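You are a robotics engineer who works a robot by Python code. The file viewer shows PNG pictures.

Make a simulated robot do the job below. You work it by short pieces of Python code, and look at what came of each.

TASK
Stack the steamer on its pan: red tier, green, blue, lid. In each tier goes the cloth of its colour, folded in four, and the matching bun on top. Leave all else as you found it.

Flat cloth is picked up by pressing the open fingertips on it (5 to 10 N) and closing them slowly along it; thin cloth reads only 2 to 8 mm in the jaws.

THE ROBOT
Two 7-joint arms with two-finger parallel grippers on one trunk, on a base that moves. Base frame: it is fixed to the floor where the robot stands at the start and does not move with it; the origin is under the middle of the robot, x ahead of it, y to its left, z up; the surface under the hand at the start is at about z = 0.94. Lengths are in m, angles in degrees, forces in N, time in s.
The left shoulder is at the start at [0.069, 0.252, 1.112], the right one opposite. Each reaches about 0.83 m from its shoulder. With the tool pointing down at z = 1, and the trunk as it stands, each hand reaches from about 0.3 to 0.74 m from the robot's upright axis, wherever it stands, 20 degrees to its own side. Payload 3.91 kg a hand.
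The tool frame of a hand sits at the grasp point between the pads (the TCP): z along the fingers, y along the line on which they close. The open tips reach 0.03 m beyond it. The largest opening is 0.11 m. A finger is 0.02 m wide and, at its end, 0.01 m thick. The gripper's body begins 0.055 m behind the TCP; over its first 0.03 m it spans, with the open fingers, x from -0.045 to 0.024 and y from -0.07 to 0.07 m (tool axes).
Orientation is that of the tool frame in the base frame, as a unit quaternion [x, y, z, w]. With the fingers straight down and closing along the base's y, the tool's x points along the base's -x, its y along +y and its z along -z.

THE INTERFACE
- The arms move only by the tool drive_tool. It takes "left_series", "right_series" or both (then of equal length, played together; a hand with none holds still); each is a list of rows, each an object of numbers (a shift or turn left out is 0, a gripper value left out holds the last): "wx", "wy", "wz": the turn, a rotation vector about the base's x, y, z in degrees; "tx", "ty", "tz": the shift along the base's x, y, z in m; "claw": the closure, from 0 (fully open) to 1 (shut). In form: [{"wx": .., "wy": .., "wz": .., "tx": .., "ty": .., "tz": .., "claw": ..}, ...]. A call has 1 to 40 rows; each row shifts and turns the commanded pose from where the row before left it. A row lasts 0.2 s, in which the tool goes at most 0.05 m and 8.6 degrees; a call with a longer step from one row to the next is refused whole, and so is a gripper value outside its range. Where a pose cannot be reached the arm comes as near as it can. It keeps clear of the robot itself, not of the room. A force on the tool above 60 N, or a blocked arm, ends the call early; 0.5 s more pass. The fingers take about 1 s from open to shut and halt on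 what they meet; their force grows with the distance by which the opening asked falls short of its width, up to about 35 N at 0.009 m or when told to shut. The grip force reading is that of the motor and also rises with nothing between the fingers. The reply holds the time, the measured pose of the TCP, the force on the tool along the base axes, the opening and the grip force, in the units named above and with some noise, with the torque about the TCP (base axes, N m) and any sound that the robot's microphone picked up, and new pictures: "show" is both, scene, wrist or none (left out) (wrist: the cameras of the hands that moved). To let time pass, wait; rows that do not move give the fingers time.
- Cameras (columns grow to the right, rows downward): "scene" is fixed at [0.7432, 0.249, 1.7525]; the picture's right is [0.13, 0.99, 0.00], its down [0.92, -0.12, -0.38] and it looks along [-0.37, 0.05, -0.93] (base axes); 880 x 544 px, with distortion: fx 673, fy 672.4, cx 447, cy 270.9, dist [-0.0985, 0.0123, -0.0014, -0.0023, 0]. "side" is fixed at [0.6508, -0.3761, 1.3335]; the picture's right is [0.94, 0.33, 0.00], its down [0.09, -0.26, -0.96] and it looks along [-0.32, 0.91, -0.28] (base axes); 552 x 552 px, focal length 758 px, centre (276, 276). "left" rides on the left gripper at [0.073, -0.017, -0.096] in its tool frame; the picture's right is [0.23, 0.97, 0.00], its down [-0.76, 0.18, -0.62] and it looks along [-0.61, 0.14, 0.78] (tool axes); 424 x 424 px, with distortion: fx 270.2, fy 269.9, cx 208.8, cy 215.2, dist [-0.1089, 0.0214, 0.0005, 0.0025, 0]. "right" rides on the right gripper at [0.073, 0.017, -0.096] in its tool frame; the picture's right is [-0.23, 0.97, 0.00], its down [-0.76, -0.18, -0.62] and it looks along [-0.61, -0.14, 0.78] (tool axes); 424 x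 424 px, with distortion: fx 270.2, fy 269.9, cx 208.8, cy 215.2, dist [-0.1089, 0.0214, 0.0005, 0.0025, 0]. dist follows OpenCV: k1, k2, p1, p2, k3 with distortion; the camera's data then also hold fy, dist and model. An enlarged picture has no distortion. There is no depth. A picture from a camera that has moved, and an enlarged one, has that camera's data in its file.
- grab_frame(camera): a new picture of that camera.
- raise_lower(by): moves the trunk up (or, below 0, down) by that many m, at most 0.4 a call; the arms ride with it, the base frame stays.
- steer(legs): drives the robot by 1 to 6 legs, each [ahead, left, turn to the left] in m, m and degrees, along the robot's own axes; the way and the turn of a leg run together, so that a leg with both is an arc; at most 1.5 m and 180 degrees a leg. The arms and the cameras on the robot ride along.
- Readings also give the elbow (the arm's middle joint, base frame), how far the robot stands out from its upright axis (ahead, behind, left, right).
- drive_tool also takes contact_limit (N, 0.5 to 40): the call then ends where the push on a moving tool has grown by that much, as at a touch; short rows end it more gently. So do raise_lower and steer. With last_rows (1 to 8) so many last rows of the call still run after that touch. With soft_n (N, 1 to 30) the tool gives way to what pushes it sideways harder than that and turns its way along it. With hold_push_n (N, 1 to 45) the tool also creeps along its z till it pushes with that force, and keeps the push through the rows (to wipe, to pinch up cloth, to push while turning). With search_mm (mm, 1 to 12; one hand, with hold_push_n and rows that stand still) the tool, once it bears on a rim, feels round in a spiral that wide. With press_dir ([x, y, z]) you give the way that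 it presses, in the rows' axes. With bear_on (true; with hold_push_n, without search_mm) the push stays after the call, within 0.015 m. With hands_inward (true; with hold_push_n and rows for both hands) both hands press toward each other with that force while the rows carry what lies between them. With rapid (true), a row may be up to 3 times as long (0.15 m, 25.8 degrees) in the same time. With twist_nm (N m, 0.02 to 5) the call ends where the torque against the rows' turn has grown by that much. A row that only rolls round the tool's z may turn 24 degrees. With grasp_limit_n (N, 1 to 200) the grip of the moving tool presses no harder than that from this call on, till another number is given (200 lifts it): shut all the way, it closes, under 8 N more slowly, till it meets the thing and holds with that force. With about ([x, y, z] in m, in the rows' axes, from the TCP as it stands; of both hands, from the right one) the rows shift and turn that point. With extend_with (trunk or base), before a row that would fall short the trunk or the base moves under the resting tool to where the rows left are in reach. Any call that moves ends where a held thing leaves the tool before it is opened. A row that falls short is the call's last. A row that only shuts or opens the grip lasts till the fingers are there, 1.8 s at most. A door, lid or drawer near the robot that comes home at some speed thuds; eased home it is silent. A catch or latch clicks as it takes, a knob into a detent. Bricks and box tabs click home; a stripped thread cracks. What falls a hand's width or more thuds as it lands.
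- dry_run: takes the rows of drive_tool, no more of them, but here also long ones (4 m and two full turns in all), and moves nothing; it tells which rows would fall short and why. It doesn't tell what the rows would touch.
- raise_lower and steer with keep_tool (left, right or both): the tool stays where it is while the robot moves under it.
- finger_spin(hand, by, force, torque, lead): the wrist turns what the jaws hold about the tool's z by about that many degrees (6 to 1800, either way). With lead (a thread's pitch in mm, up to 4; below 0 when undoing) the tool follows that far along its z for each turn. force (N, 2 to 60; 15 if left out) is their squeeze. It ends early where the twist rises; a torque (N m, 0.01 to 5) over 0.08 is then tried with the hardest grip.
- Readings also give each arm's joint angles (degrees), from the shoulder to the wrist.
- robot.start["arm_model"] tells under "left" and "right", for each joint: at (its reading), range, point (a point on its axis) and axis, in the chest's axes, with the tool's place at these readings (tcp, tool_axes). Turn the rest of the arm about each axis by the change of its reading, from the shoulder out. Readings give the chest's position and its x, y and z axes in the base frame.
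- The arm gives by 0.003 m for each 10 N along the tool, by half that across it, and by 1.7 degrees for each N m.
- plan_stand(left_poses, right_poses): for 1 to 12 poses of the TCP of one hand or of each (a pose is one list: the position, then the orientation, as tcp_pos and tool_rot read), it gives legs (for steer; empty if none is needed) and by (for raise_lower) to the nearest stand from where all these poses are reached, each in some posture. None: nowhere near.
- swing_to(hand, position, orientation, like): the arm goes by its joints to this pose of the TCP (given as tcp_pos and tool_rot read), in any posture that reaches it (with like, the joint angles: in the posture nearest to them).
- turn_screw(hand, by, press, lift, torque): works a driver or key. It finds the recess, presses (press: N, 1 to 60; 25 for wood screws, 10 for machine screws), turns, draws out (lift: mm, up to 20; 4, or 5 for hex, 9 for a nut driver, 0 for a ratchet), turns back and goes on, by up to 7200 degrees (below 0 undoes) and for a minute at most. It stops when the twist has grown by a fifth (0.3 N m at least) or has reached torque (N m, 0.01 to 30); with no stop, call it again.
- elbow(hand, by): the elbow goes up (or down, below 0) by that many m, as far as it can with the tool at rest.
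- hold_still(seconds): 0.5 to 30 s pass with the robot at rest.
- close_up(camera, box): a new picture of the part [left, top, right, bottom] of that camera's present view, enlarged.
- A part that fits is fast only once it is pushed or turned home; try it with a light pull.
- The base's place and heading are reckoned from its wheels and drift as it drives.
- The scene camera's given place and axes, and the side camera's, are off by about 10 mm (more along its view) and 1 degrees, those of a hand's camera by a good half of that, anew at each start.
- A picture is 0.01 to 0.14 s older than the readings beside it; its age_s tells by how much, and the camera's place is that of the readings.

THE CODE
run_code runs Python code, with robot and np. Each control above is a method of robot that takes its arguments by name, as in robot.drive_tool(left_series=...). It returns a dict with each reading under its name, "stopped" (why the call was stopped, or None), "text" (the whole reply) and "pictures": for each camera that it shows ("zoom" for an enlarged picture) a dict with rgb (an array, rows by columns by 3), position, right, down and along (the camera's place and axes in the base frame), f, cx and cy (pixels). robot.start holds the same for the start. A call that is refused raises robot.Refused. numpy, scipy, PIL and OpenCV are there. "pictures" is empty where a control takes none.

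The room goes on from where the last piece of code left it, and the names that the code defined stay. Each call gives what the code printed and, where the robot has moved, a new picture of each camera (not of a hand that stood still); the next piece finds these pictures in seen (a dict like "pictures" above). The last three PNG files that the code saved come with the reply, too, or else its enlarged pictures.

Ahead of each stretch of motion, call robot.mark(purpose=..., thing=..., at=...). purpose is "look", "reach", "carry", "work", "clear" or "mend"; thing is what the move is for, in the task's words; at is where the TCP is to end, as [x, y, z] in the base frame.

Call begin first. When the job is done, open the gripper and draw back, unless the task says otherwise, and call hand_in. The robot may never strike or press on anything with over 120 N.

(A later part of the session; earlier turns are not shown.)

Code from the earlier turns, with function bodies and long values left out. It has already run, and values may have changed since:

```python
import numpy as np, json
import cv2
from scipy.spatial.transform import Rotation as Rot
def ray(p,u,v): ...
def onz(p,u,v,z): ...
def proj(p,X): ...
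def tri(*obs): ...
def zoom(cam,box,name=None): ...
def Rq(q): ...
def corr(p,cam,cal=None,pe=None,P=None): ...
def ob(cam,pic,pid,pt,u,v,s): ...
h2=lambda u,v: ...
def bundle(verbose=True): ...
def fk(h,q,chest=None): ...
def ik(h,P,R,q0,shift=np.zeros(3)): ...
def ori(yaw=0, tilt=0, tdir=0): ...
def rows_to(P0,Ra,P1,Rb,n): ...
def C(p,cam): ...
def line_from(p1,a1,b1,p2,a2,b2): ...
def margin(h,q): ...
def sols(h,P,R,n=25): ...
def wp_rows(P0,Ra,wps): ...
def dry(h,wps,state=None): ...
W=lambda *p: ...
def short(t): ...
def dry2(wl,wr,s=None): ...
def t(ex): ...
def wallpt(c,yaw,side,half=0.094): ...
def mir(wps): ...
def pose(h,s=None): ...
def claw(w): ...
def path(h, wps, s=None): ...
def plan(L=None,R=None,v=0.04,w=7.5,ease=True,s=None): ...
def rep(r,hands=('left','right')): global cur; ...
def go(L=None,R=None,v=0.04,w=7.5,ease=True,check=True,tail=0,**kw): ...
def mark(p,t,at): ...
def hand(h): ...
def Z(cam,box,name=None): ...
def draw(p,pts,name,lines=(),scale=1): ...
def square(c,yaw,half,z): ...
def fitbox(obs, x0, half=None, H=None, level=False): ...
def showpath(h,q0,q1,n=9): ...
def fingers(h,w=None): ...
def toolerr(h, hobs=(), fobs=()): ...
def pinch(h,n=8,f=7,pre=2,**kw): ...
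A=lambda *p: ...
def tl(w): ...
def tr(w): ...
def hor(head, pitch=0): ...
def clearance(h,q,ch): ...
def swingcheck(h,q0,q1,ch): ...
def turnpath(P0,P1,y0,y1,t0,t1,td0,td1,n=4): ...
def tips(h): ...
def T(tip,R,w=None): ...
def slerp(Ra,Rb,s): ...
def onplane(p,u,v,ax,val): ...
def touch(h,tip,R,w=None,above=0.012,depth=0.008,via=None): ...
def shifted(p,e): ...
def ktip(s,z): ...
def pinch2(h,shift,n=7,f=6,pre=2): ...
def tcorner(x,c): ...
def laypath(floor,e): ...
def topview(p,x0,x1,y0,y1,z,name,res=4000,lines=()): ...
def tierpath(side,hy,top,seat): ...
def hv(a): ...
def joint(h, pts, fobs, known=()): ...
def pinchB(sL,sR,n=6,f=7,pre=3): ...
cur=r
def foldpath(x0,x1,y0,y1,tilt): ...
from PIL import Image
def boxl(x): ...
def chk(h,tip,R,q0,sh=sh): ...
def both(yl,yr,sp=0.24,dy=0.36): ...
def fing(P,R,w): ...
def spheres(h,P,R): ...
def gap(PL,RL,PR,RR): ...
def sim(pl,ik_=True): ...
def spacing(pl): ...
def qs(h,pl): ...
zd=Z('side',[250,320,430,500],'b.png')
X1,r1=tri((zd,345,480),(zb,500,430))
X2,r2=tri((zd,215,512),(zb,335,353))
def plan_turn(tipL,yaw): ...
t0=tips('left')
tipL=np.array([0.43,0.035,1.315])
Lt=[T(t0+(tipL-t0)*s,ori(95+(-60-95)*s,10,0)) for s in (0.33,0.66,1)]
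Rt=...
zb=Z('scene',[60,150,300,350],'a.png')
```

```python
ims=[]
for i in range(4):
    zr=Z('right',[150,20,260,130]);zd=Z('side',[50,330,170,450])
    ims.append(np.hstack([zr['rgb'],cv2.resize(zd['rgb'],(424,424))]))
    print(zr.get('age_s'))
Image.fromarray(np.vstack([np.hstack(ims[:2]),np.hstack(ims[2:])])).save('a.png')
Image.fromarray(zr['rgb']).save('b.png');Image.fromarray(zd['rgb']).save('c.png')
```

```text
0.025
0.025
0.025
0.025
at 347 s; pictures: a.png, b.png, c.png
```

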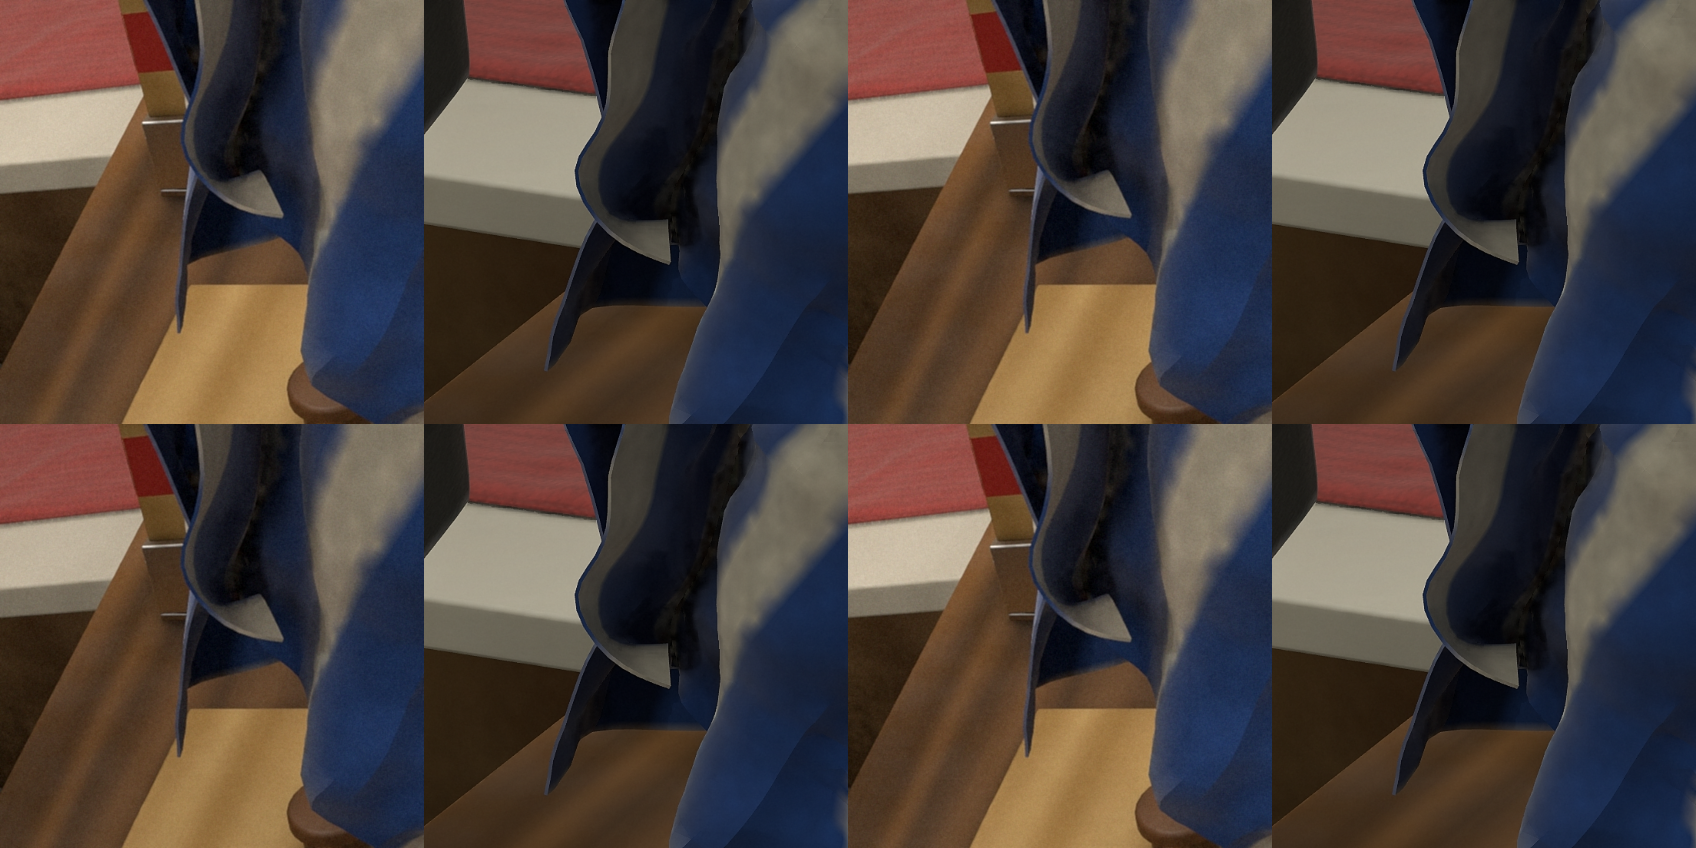

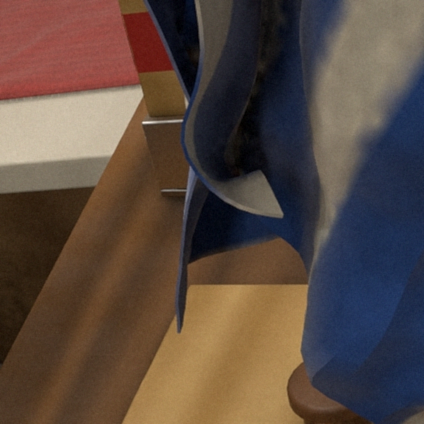

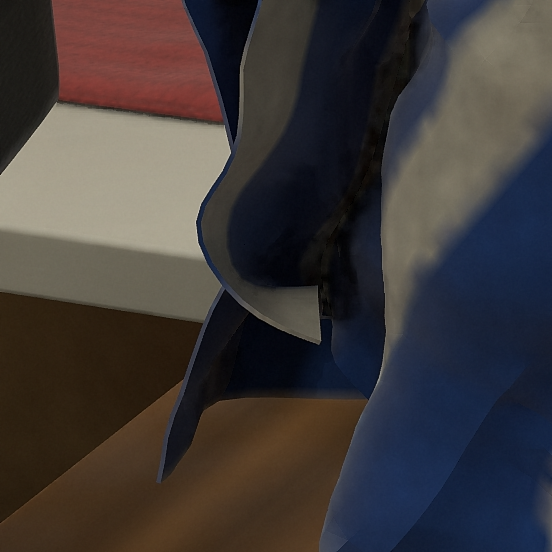

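```python
zl=Z('left',[110,0,210,100],'a.png');zs=Z('scene',[30,230,130,330],'b.png');zf=Z('side',[0,440,140,552],'c.png')
print(tri((zr,179,333),(zd,160,482)),tri((zr,283,216),(zd,321,344)),tri((zr,190,263),(zd,210,405)))
```

```text
(array([0.3789, 0.0015, 1.0888]), [0.0017005929917430673, 0.0017005929917431285]) (array([0.4053, 0.0051, 1.1125]), [0.0016431798193927854, 0.0016431798193929908]) (array([0.3759, 0.0209, 1.0918]), [0.0009647576131225753, 0.0009647576131226258])
at 347 s; pictures: a.png, b.png, c.png
```

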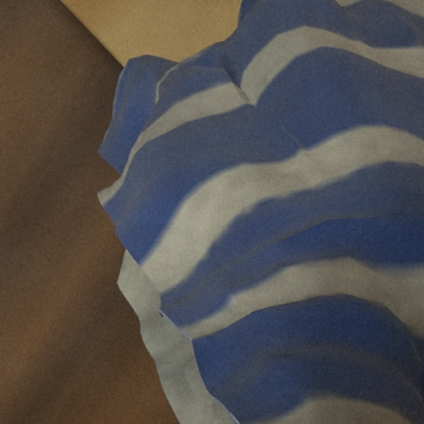

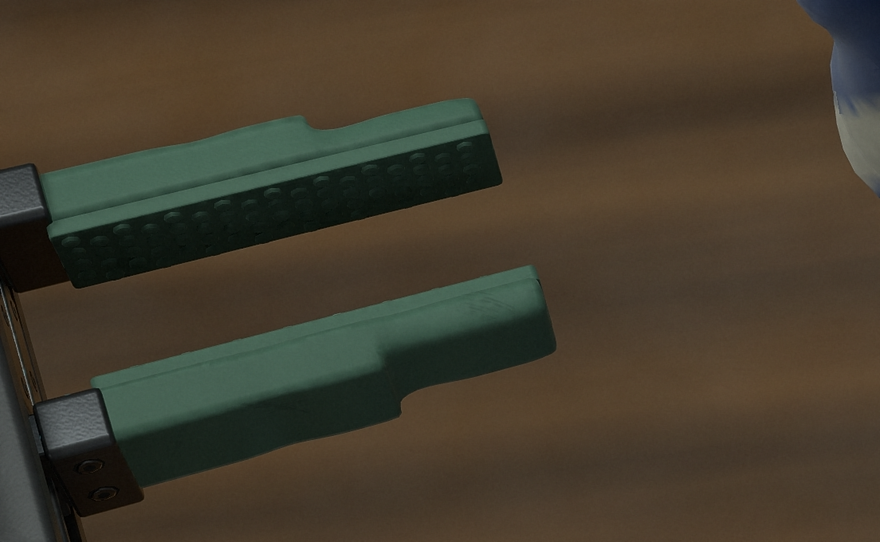

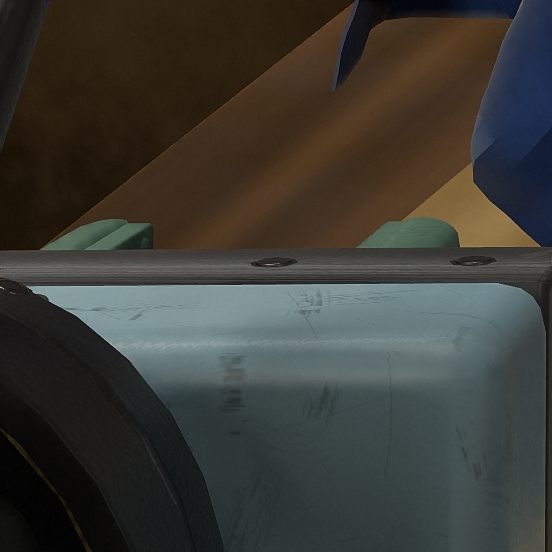

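```python
P,R=pose('right');w=cur['right_gripper_width']/2
print(R.round(2))
sg=1 if R[0,1]<0 else -1   # local y sign of the -x finger
eR=toolerr('right',fobs=[(zs,[0.008,sg*w,0.03],488,133),(zs,[-0.008,sg*w,0.03],502,183),(zs,[0.008,-sg*w,0.03],535,266),(zf,[0.008,sg*w,0.03],152,224)])
zr_t=shifted(zr,eR)
XB,res=tri((zr_t,179,333),(zd,160,482),(shifted(zl,np.array([-0.003,-0.005,-0.003])),98,151));print(XB,res)
print(tri((zr_t,179,333),(zd,160,482)))
print('W2',tri((zr_t,283,216),(zd,321,344)),'base',tri((zr_t,190,263),(zd,210,405)),'top',tri((zr_t,192,175),(zd,224,289)))
print('white bulge',tri((zr_t,182,130),(zd,197,225)))
for z in (1.084,1.089,1.094): print(onz(zr,179,333,z-eR[2]))
```

```text
[[-0.12  0.94 -0.32]
 [ 0.32  0.34  0.88]
 [ 0.94  0.   -0.34]]
e [0.0013 0.0012 0.0035] res mm [ 0.4  0.9 -0.1 -0.7 -0.4 -0.6  0.4  0.2]
[0.3724 0.0099 1.0846] [0.0024542268884337262, 0.0017898994778871107, 0.004184999045546105]
(array([0.3766, 0.0071, 1.087 ]), [8.42987406868688e-07, 8.429874068946113e-07])
W2 (array([0.4063, 0.0052, 1.1145]), [0.00022101116147163642, 0.00022101116147170394]) base (array([0.3753, 0.0238, 1.0921]), [0.0008583166271980585, 0.0008583166271978306]) top (array([0.3847, 0.0156, 1.1163]), [0.0013136871148774557, 0.0013136871148775554])
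white bulge (array([ 0.3932, -0.0028,  1.1348]), [0.0011077059732501706, 0.0011077059732502157])
[0.3732 0.0098 1.0805]
[0.3766 0.0033 1.0855]
[ 0.3799 -0.0031  1.0905]
at 347 s; pictures: none, as the robot has not moved
```

```python
Rg=hor(101,14);tgt=np.array([0.3755,0.030,1.0965])-eR
Rt=[T(tgt-0.075*Rg[:,2]+[0.004,0,0],hor(104,16),0.024),T(tgt-0.035*Rg[:,2],Rg,0.024)]
mark('mend','blue cloth',tgt-0.03*Rg[:,2])
r=go(R=Rt,v=0.02,show='wrist')
zr=Z('right',[140,60,300,220],'a.png');zd=Z('side',[20,330,190,500],'b.png');zs=Z('scene',[100,190,230,320],'c.png')
```

```text
t 349.1 stopped None
right [ 0.3863 -0.0331  1.1085] yaw -78.8 z [-0.19   0.95  -0.246] w 0.024 g 0.1 F [1.3, -0.3, 0.2] T [-0.01, 0.04, 0.19] q [ 89.  33. -78. 111. 125. -33. 130.]
  | right joints allow a turn about the tool's z of: [70.0, -310.0]
  | robot x, y, heading: [-0.002, -0.0968, 0.3]
at 349 s; pictures: scene, right, side, a.png, b.png, c.png
```

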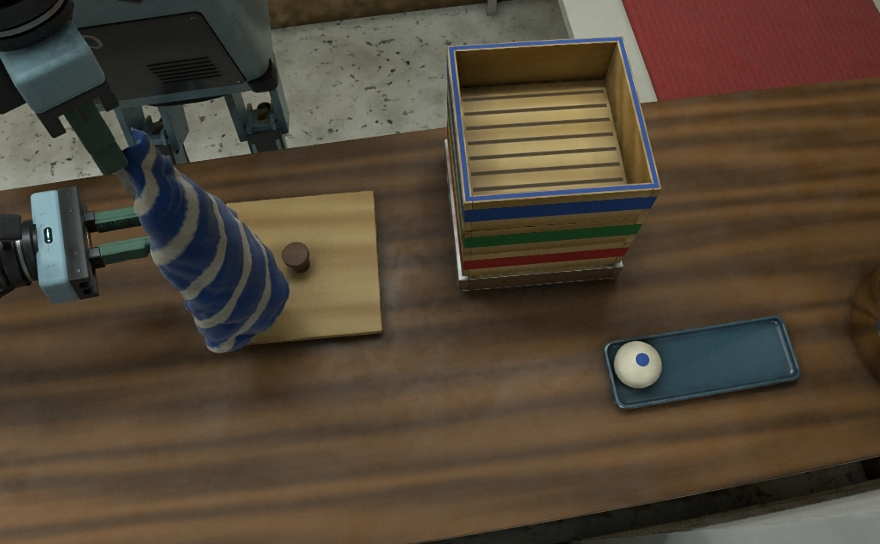

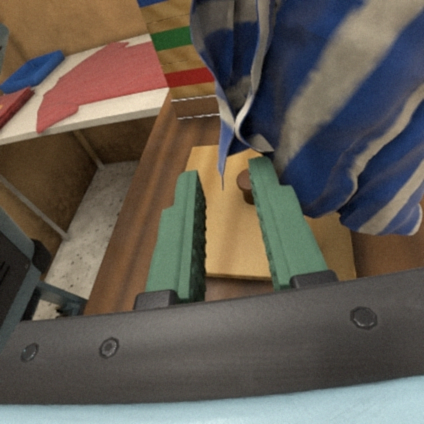

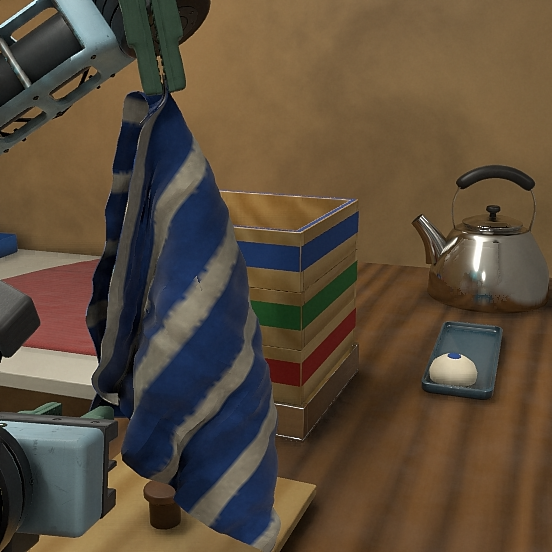

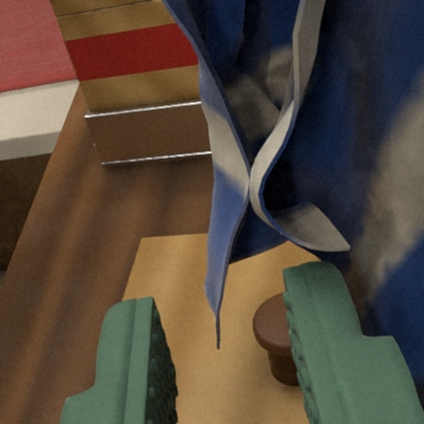

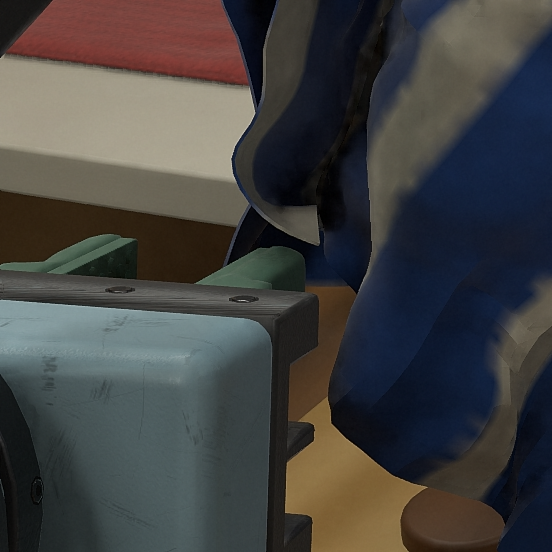

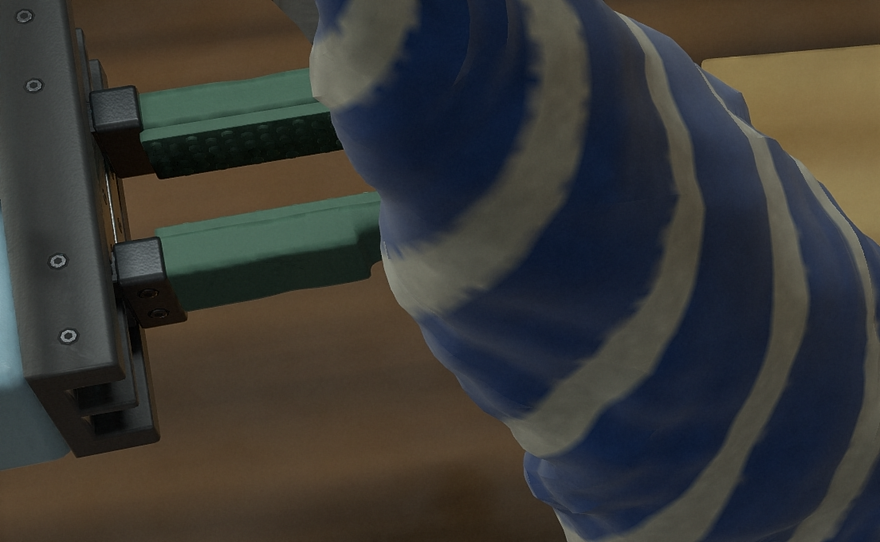

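```python
zr_0=shifted(zr_t,-eR)
Bt,res=tri((zr_0,179,333),(zr,218,349));W2,res2=tri((zr_0,283,216),(zr,350,249));E,res3=tri((zr_0,192,175),(zr,248,200));print(Bt,res,W2,res2,E,res3)
P,R=pose('right');tp=tips('right')
print('tool-frame from tips: B',(R.T@(Bt-tp)).round(4),'W2',(R.T@(W2-tp)).round(4),'E',(R.T@(E-tp)).round(4))
```

```text
[0.3752 0.0053 1.0837] [0.0003392734598636919, 0.00033927345986352146] [0.4054 0.0029 1.1119] [1.9843901957848934e-05, 1.984390195772672e-05] [0.3859 0.0119 1.117 ] [0.0012898794154943358, 0.0012898794154943794]
tool-frame from tips: B [-0.0143 -0.0033  0.0147] W2 [ 0.0112  0.0257 -0.0002] E [0.0192 0.0083 0.0107]
at 349 s; pictures: none, as the robot has not moved
```

```python
tg=tp+R@np.array([-0.003,-0.001,0.038])
mark('mend','blue cloth',tg-0.03*R[:,2])
go(R=[T(tg,R)],v=0.014)
r=robot.drive_tool(right_series=[dict(claw=1.0)],show='wrist');rep(r,['right'])
zr=Z('right',[140,60,300,220],'a.png')
```

```text
t 350.4 stopped None
right [0.3777 0.0026 1.0964] yaw -78.8 z [-0.189  0.951 -0.243] w 0.024 g 0.0 F [1.1, 0.0, 0.1] T [-0.01, 0.04, 0.17] q [ 90.  28. -81. 110. 121. -29. 132.]
  | right joints allow a turn about the tool's z of: [70.0, -310.0]
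  | robot x, y, heading: [-0.002, -0.0969, 0.3]
t 351.3 stopped None
right [0.3779 0.0021 1.0965] yaw -78.9 z [-0.188  0.951 -0.246] w 0.0016 g 34.4 F [1.3, -0.1, 0.3] T [-0.02, 0.02, 0.19] q [ 90.  28. -81. 110. 121. -29. 132.]
  | right joints allow a turn about the tool's z of: [70.0, -310.0]
  | robot x, y, heading: [-0.002, -0.0968, 0.3]
at 352 s; pictures: scene, right, side, a.png
```

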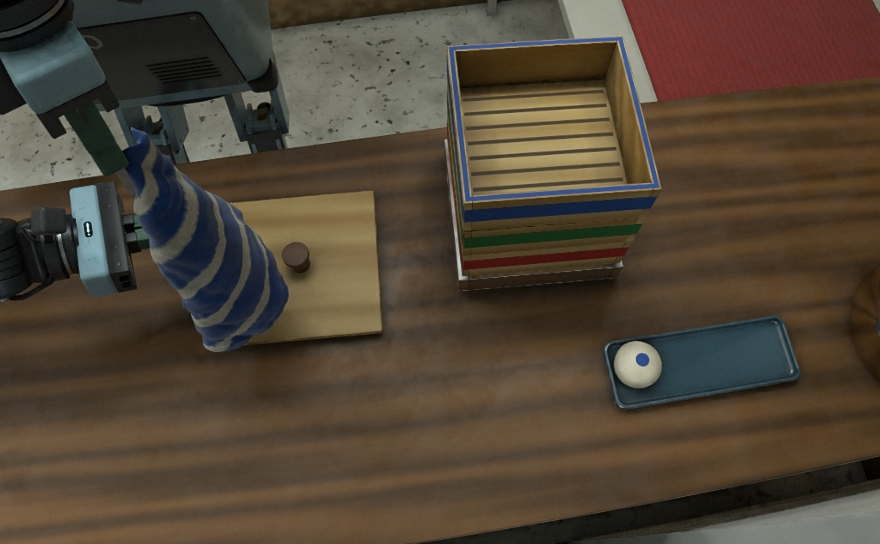

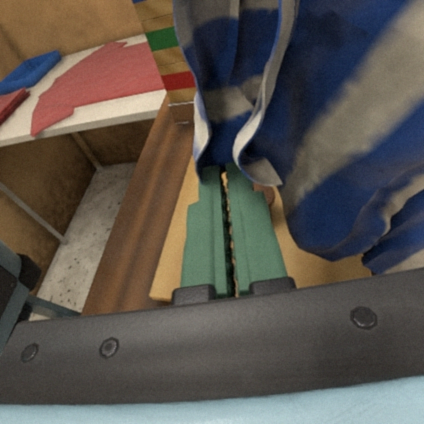

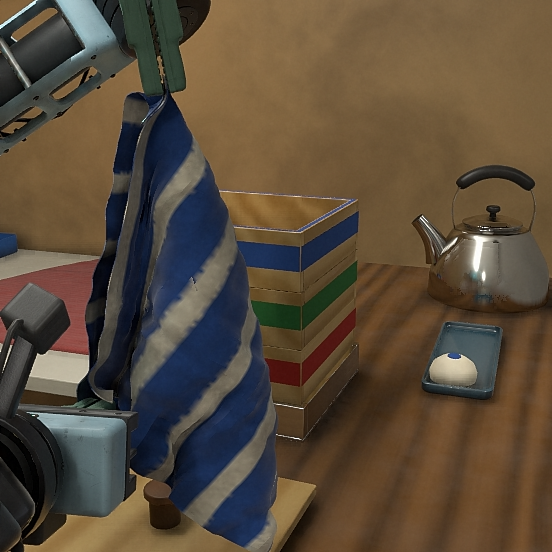

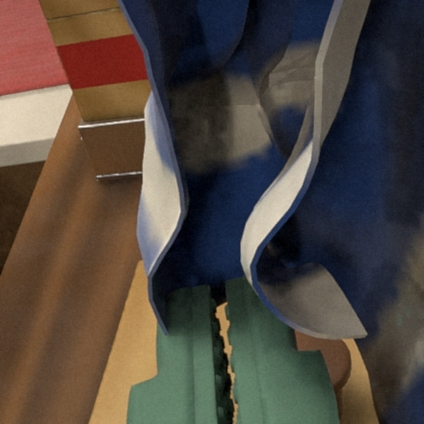

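```python
zr=Z('right',[180,130,270,220],'a.png');zd=Z('side',[60,350,160,450],'b.png');zl=Z('left',[90,0,200,110],'c.png')
```

```text
at 352 s; pictures: a.png, b.png, c.png
```

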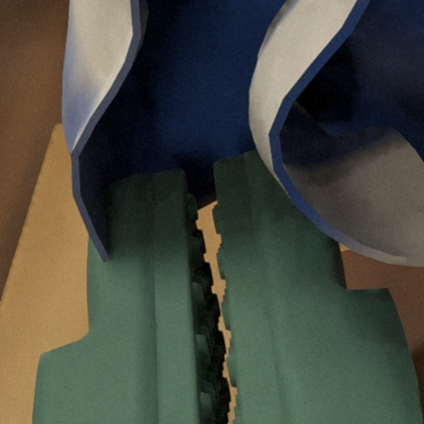

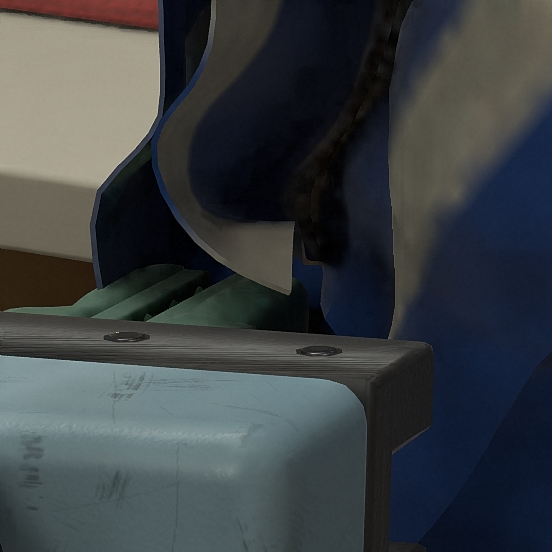

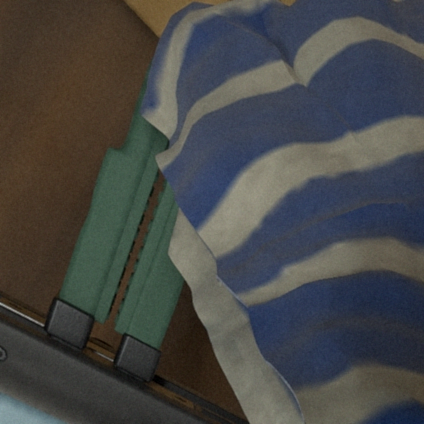

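```python
P,R=pose('right');tp=tips('right')
mark('mend','blue cloth',P-0.036*R[:,2])
r=go(R=[T(tp-0.02*R[:,2],R),T(tp-0.036*R[:,2],R,0.018)],v=0.012,tail=3)
zrA=Z('right',[140,60,300,220],'a.png');zd=Z('side',[40,350,160,470],'b.png')
```

```text
t 353.6 stopped None
right [ 0.3848 -0.0322  1.1057] yaw -78.9 z [-0.187  0.951 -0.245] w 0.0178 g 0.0 F [1.0, -0.1, 0.1] T [0.0, 0.03, 0.15] q [ 88.  33. -77. 112. 124. -33. 130.]
  | right joints allow a turn about the tool's z of: [70.0, -310.0]
  | robot x, y, heading: [-0.002, -0.0968, 0.3]
at 355 s; pictures: scene, right, side, a.png, b.png
```

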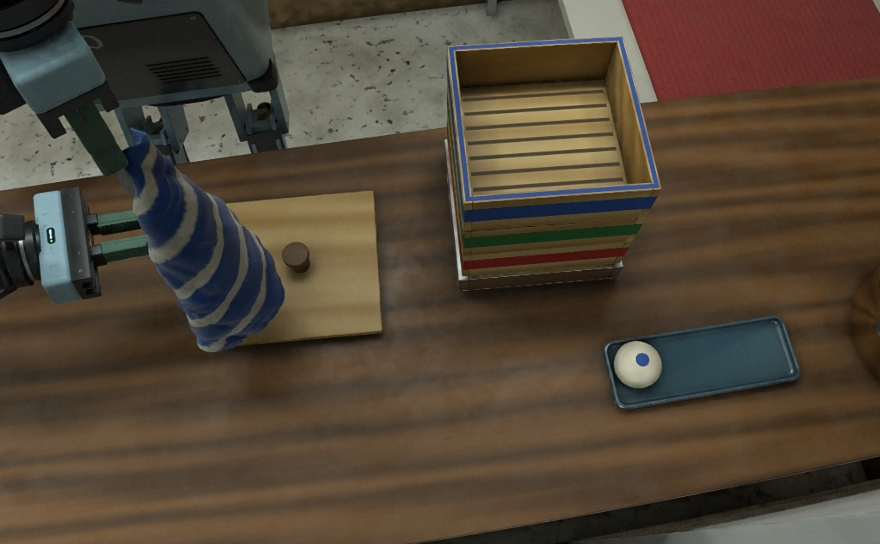

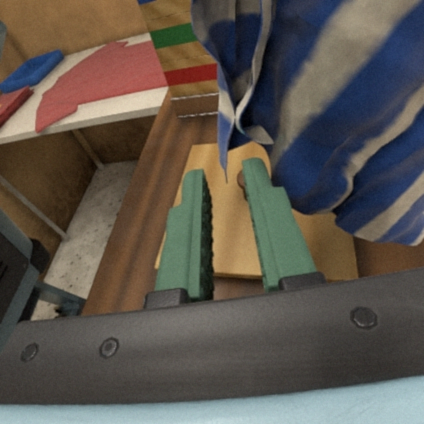

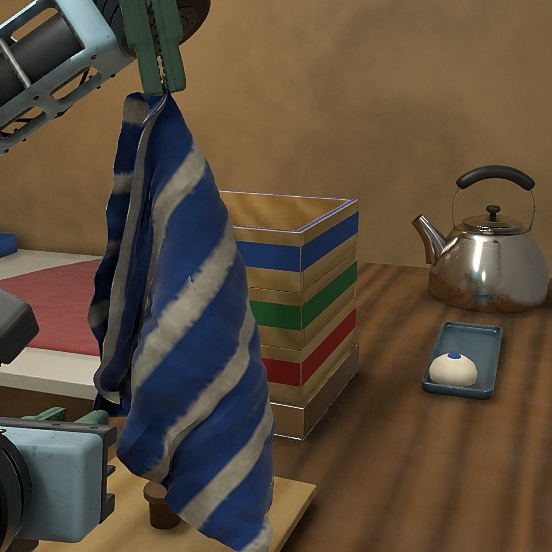

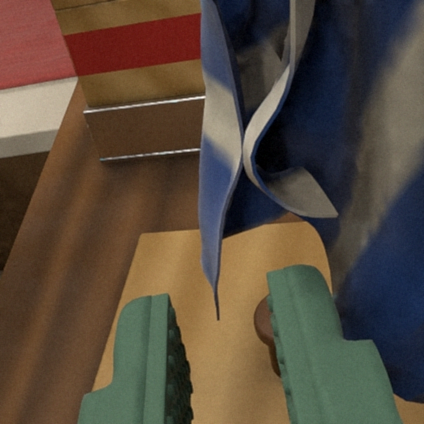

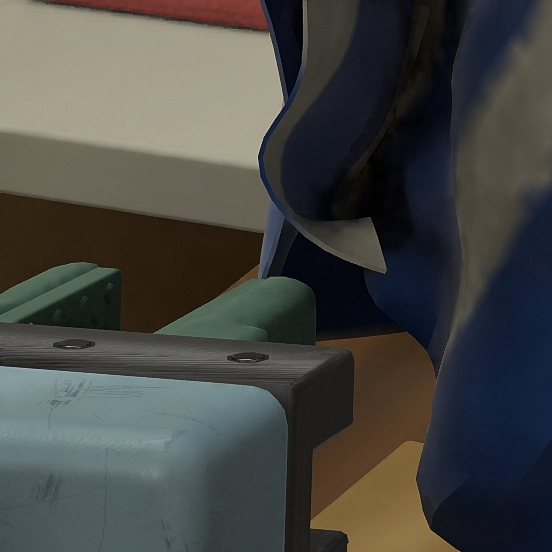

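```python
P,R=pose('right');tp=tips('right')
for z in (1.0837,1.087): 
    B_=onz(zrA,218,320,z);print(B_.round(4),(R.T@(B_-tp)).round(4))
zrA=Z('right',[140,60,300,220],'b.png')
tg=tp+R@np.array([0.001,-0.003,0.028])
mark('mend','blue cloth',tg-0.03*R[:,2])
go(R=[T(tg,R)],v=0.012)
zrB=Z('right',[140,60,300,220],'a.png');zd=Z('side',[40,350,160,470],'c.png')
```

```text
[0.3739 0.0114 1.0837] [-0.0103 -0.0022  0.0189]
[0.3749 0.0082 1.087 ] [-0.008  -0.0019  0.0149]
t 357.8 stopped None
right [ 0.3766 -0.0064  1.0989] yaw -78.9 z [-0.188  0.951 -0.246] w 0.0178 g 0.2 F [0.9, 0.0, 0.0] T [0.01, 0.03, 0.15] q [ 89.  29. -80. 111. 121. -29. 133.]
  | right joints allow a turn about the tool's z of: [70.0, -310.0]
  | robot x, y, heading: [-0.002, -0.0968, 0.3]
at 359 s; pictures: scene, right, side, b.png, a.png, c.png
```

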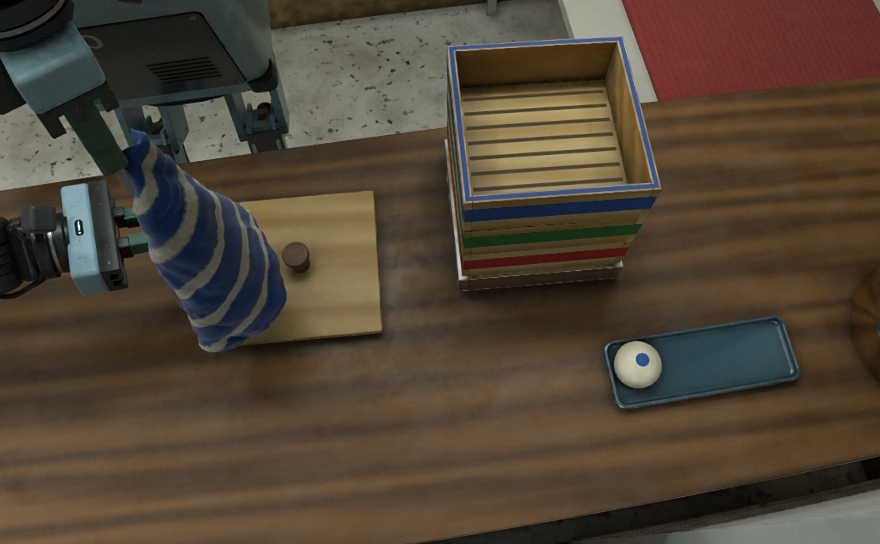

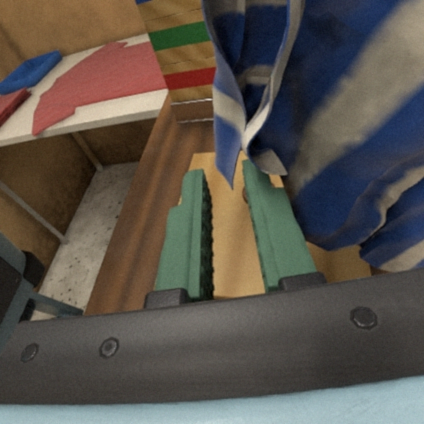

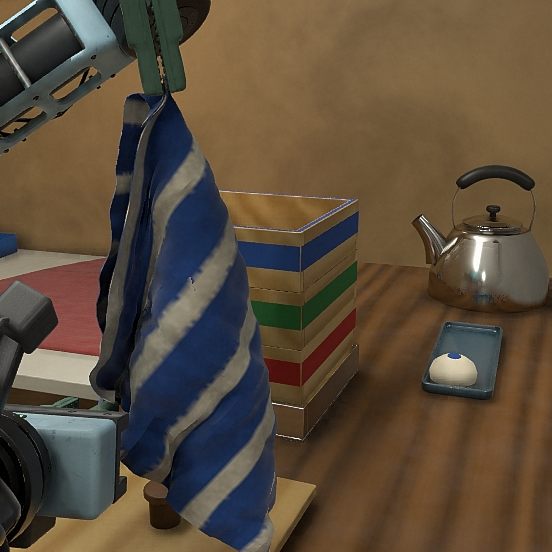

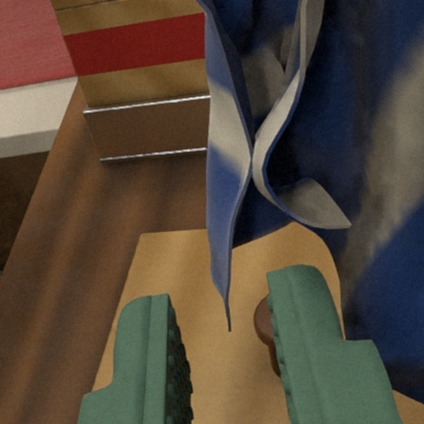

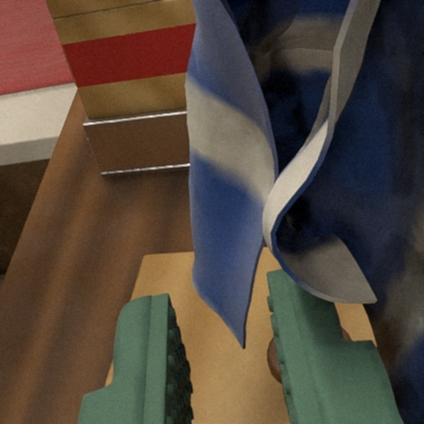

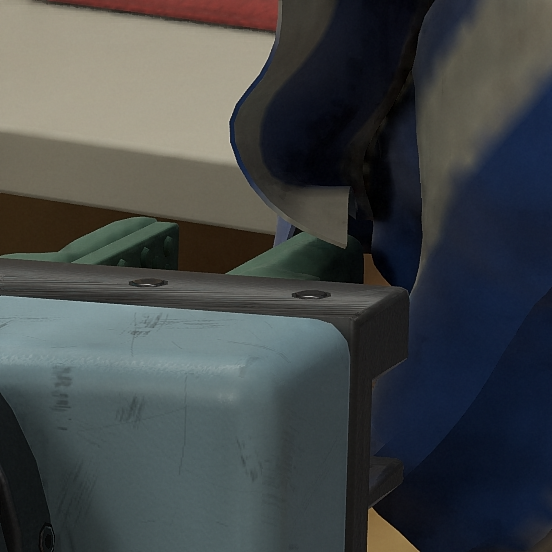

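```python
zrB=Z('right',[185,115,285,215],'a.png');zd=Z('side',[70,370,140,440],'c.png');zl=Z('left',[90,0,200,110],'b.png')
```

```text
at 359 s; pictures: a.png, c.png, b.png
```

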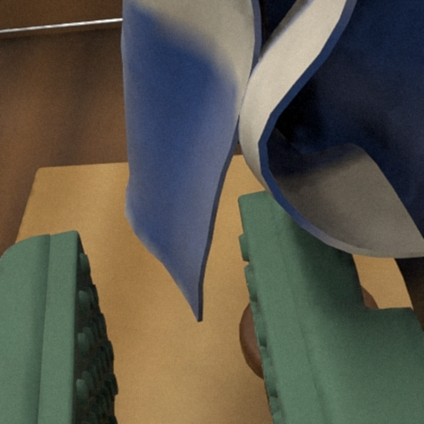

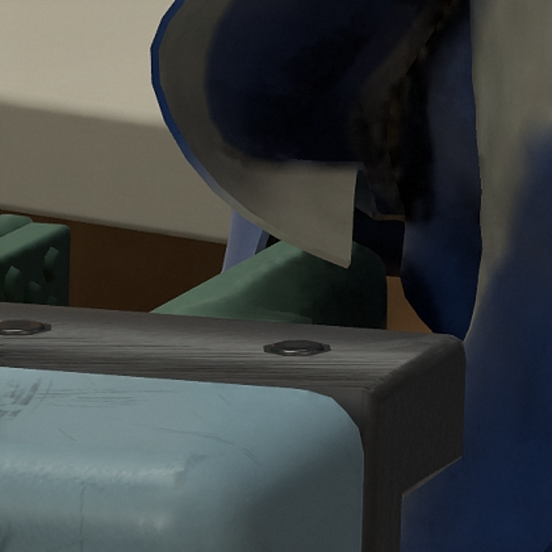

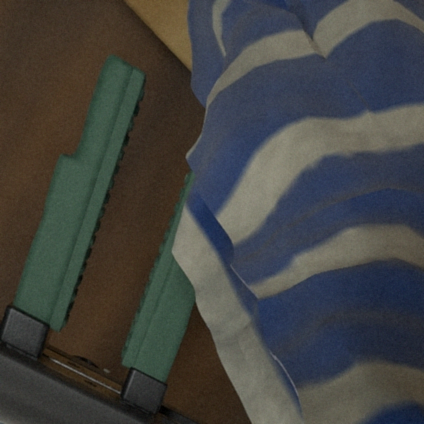

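```python
P,R=pose('right');tp=tips('right');w=cur['right_gripper_width']/2
F=P+R@np.array([0.008,-w,0.03]);F2=P+R@np.array([0.008,-w,0.03-0.075])
print(proj(zl,F),proj(zl,F2),proj(zrB,F))
o,d=ray(zl,146,72);off=F-(o+d*np.dot(F-o,d));print(off)
Bt,res=tri((shifted(zl,off),205,106),(zrB,200,321));print(Bt,res,(R.T@(Bt-tp)).round(4))
Bb,res=tri((shifted(zl,off),191,60),(zrB,128,215));print(res,(R.T@(Bb-tp)).round(4))
for xx in (-0.012,-0.008,-0.004,0,0.004):
    o,d=ray(zrB,200,321);s=(xx-R[:,0]@(o-tp))/(R[:,0]@d);X=o+s*d;print(xx,(R.T@(X-tp)).round(4),proj(shifted(zl,off),X).round(0))
```

```text
[[146.3533  94.5305]] [[ 60.5671 343.6288]] [[ 83.1926 245.9606]]
[ 0.0028 -0.0043  0.0008]
[0.3764 0.0237 1.0841] [0.002862769900192443, 0.0028627699001924534] [-0.0071  0.0056  0.0024]
[0.0022271341521940824, 0.0022271341521942563] [ 0.0061 -0.0014  0.0092]
-0.012 [-0.012   0.0025  0.0096] [[195.  70.]]
-0.008 [-0.008   0.0027  0.0036] [[188.  90.]]
-0.004 [-0.004   0.003  -0.0025] [[182. 111.]]
0 [-0.      0.0032 -0.0086] [[175. 132.]]
0.004 [ 0.004   0.0035 -0.0147] [[168. 153.]]
at 359 s; pictures: none, as the robot has not moved
```

```python
Rr=R@Rot.from_euler('z',25,degrees=True).as_matrix()
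tg=tp+R@np.array([-0.001,0.001,-0.002])
mark('mend','blue cloth',tg-0.03*R[:,2])
go(R=[T(tg,Rr)],v=0.012,tail=4)
zrB=Z('right',[140,60,300,220],'a.png');zd=Z('side',[40,350,160,470],'c.png');zl=Z('left',[90,0,200,110],'b.png')
```

```text
t 360.8 stopped None
right [ 0.3784 -0.0079  1.0987] yaw -85.3 z [-0.185  0.953 -0.24 ] w 0.0178 g 0.1 F [1.1, -0.1, -0.1] T [0.02, 0.05, 0.17] q [ 93.  30. -84. 111. 128. -26. 152.]
  | right joints allow a turn about the tool's z of: [50.0, -340.0]
  | robot x, y, heading: [-0.002, -0.0968, 0.3]
at 361 s; pictures: scene, right, side, a.png, c.png, b.png
```

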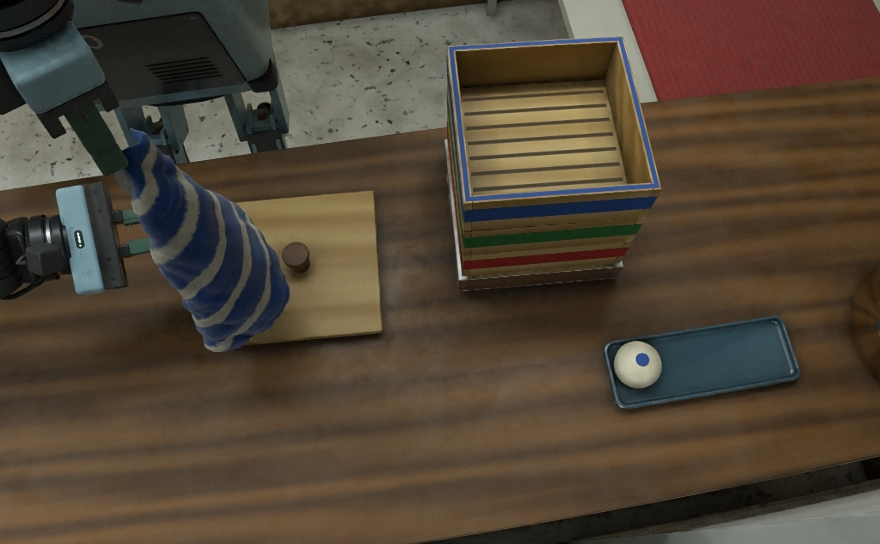

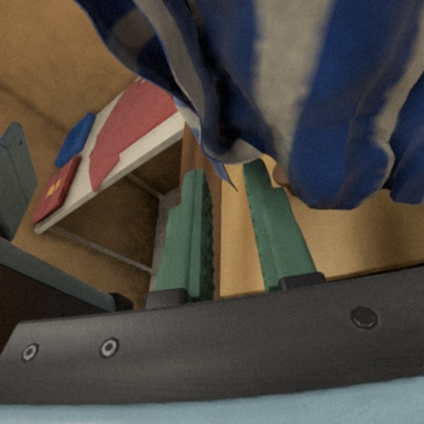

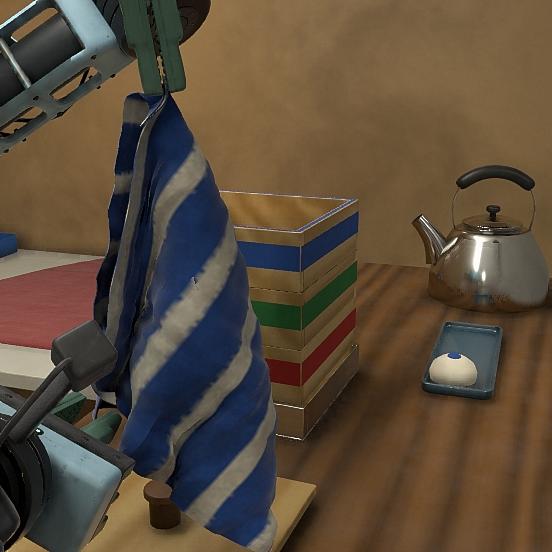

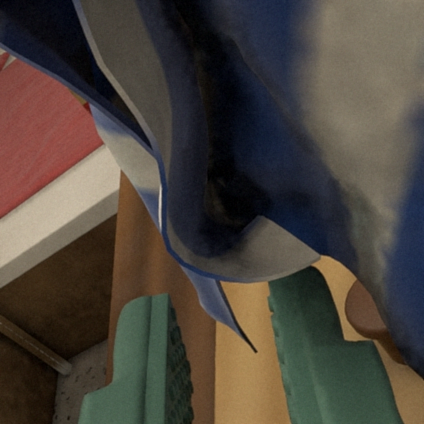

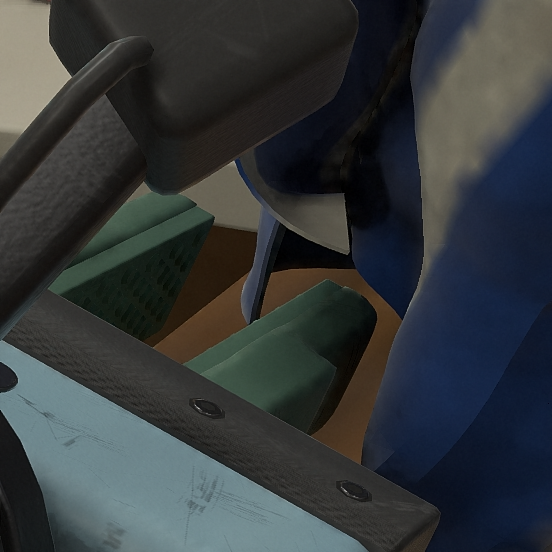

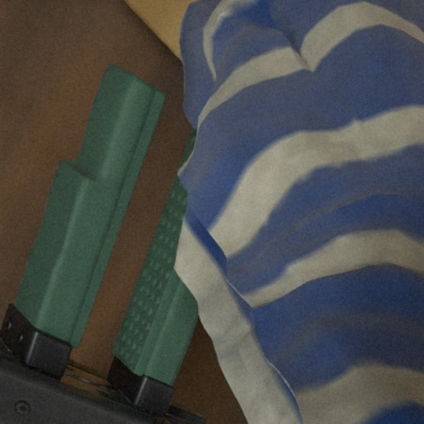

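```python
P,R=pose('right');tp=tips('right')
for z in (1.081,1.084,1.087,1.09):
    X=onz(zrB,255,352,z);print(z,X.round(4),(R.T@(X-tp)).round(4),proj(zd,X+eR).round(0))
w=cur['right_gripper_width']/2
print(proj(zd,P+eR+R@np.array([0.008,-w,0.03])),proj(zd,P+eR+R@np.array([0.008,w,0.03])))
X,res=tri((shifted(zrB,eR),322,257),(zd,351,255));print('W2',X,res,(R.T@(X-eR-tp)).round(4))
X,res=tri((shifted(zrB,eR),200,305),(zd,242,303));print('bend',X,res,(R.T@(X-eR-tp)).round(4))
```

```text
1.081 [0.3735 0.0201 1.081 ] [-0.0092  0.0048  0.0019] [[251. 361.]]
1.084 [0.3751 0.0174 1.084 ] [-0.0067  0.0049 -0.0018] [[249. 353.]]
1.087 [0.3768 0.0146 1.087 ] [-0.0043  0.005  -0.0054] [[247. 344.]]
1.09 [0.3785 0.0119 1.09  ] [-0.0018  0.0051 -0.0091] [[245. 335.]]
[[215.7413 218.8217]] [[318.8825 275.5385]]
W2 [0.4028 0.0071 1.1127] [0.0005098820796406496, 0.0005098820796406198] [ 0.0219  0.0177 -0.0236]
bend [0.3567 0.0479 1.0789] [0.0006885702069607602, 0.0006885702069607803] [-0.013  -0.0075  0.0319]
at 361 s; pictures: none, as the robot has not moved
```

```python
tg=tp+R@np.array([0.001,0.0005,0.014])
mark('mend','blue cloth',tg-0.03*R[:,2])
go(R=[T(tg,R)],v=0.008)
zrB=Z('right',[140,60,300,220],'a.png');zd=Z('side',[40,350,160,470],'c.png');zl=Z('left',[90,0,200,110],'b.png')
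```

```text
t 361.7 stopped None
right [0.3767 0.0056 1.0961] yaw -85.3 z [-0.185  0.953 -0.24 ] w 0.0178 g 0.0 F [0.9, -0.1, 0.0] T [0.0, 0.03, 0.15] q [ 93.  28. -86. 110. 127. -25. 153.]
  | right joints allow a turn about the tool's z of: [50.0, -340.0]
  | robot x, y, heading: [-0.002, -0.0968, 0.3]
at 362 s; pictures: scene, right, side, a.png, c.png, b.png
```

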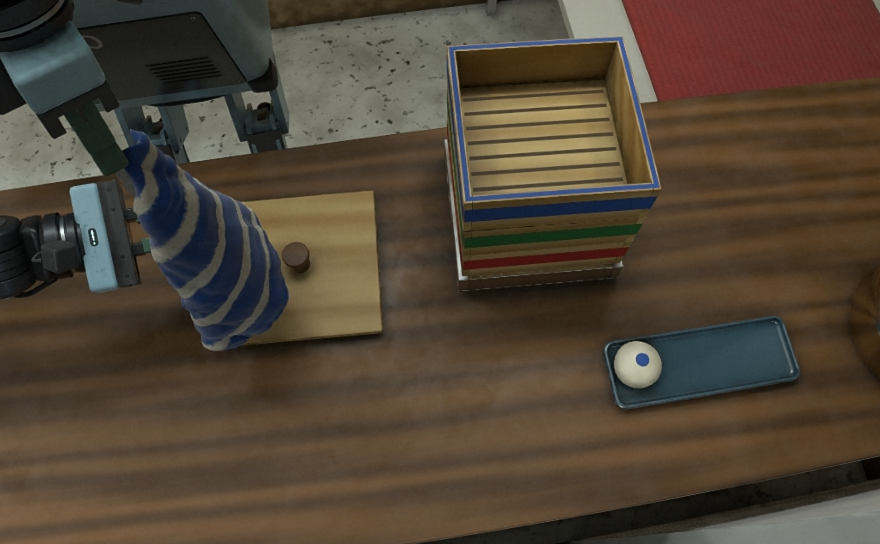

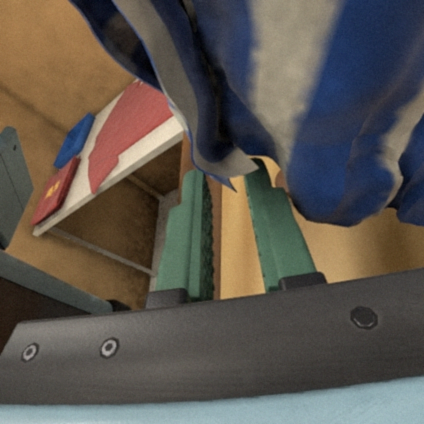

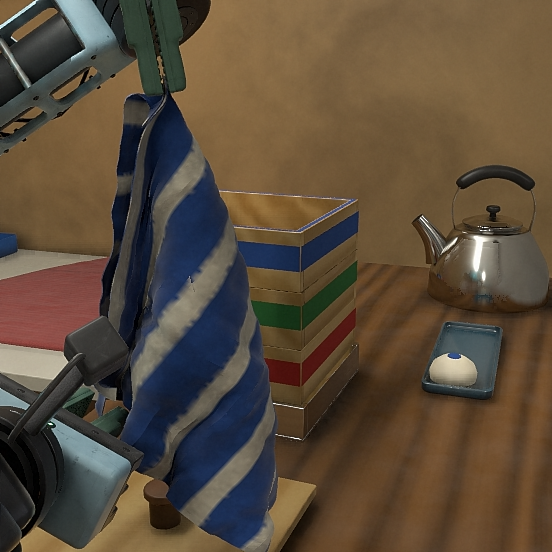

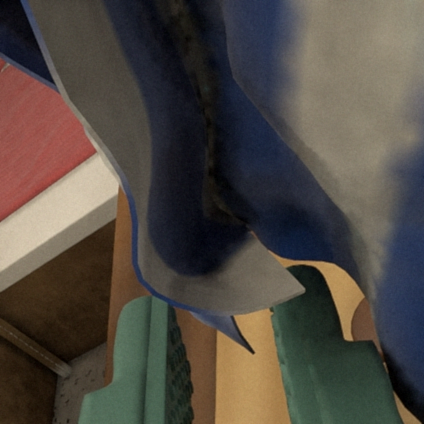

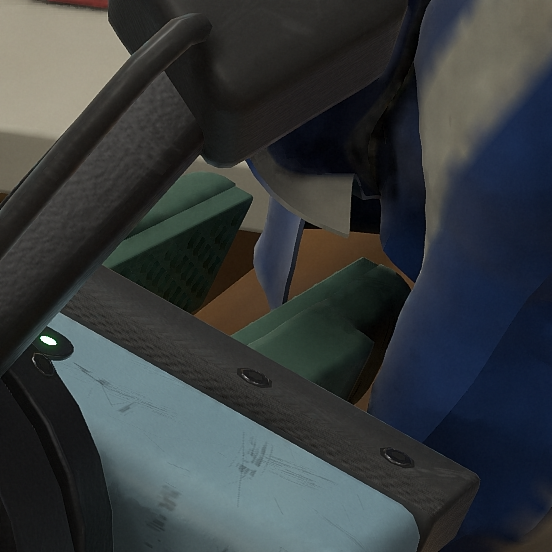

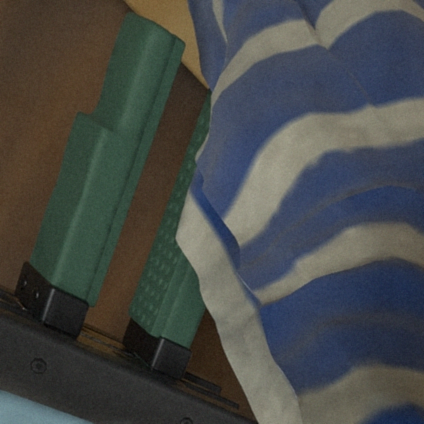

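```python
P,R=pose('right');tp=tips('right')
tg=tp+R@np.array([0.0,-0.008,0.0])
mark('mend','blue cloth',tg-0.03*R[:,2])
go(R=[T(tg,R,0.034)],v=0.008,tail=5)
zrB=Z('right',[130,60,300,230],'a.png');zd=Z('side',[40,350,160,470],'c.png');zl=Z('left',[90,0,200,110],'b.png')
```

```text
t 363.9 stopped None
right [0.3693 0.0053 1.0989] yaw -85.5 z [-0.186  0.951 -0.249] w 0.0338 g 0.1 F [1.5, 0.0, 0.0] T [0.01, 0.05, 0.22] q [ 95.  28. -87. 111. 126. -24. 156.]
  | right joints allow a turn about the tool's z of: [40.0, -340.0]
  | robot x, y, heading: [-0.002, -0.0968, 0.3]
at 364 s; pictures: scene, right, side, a.png, c.png, b.png
```

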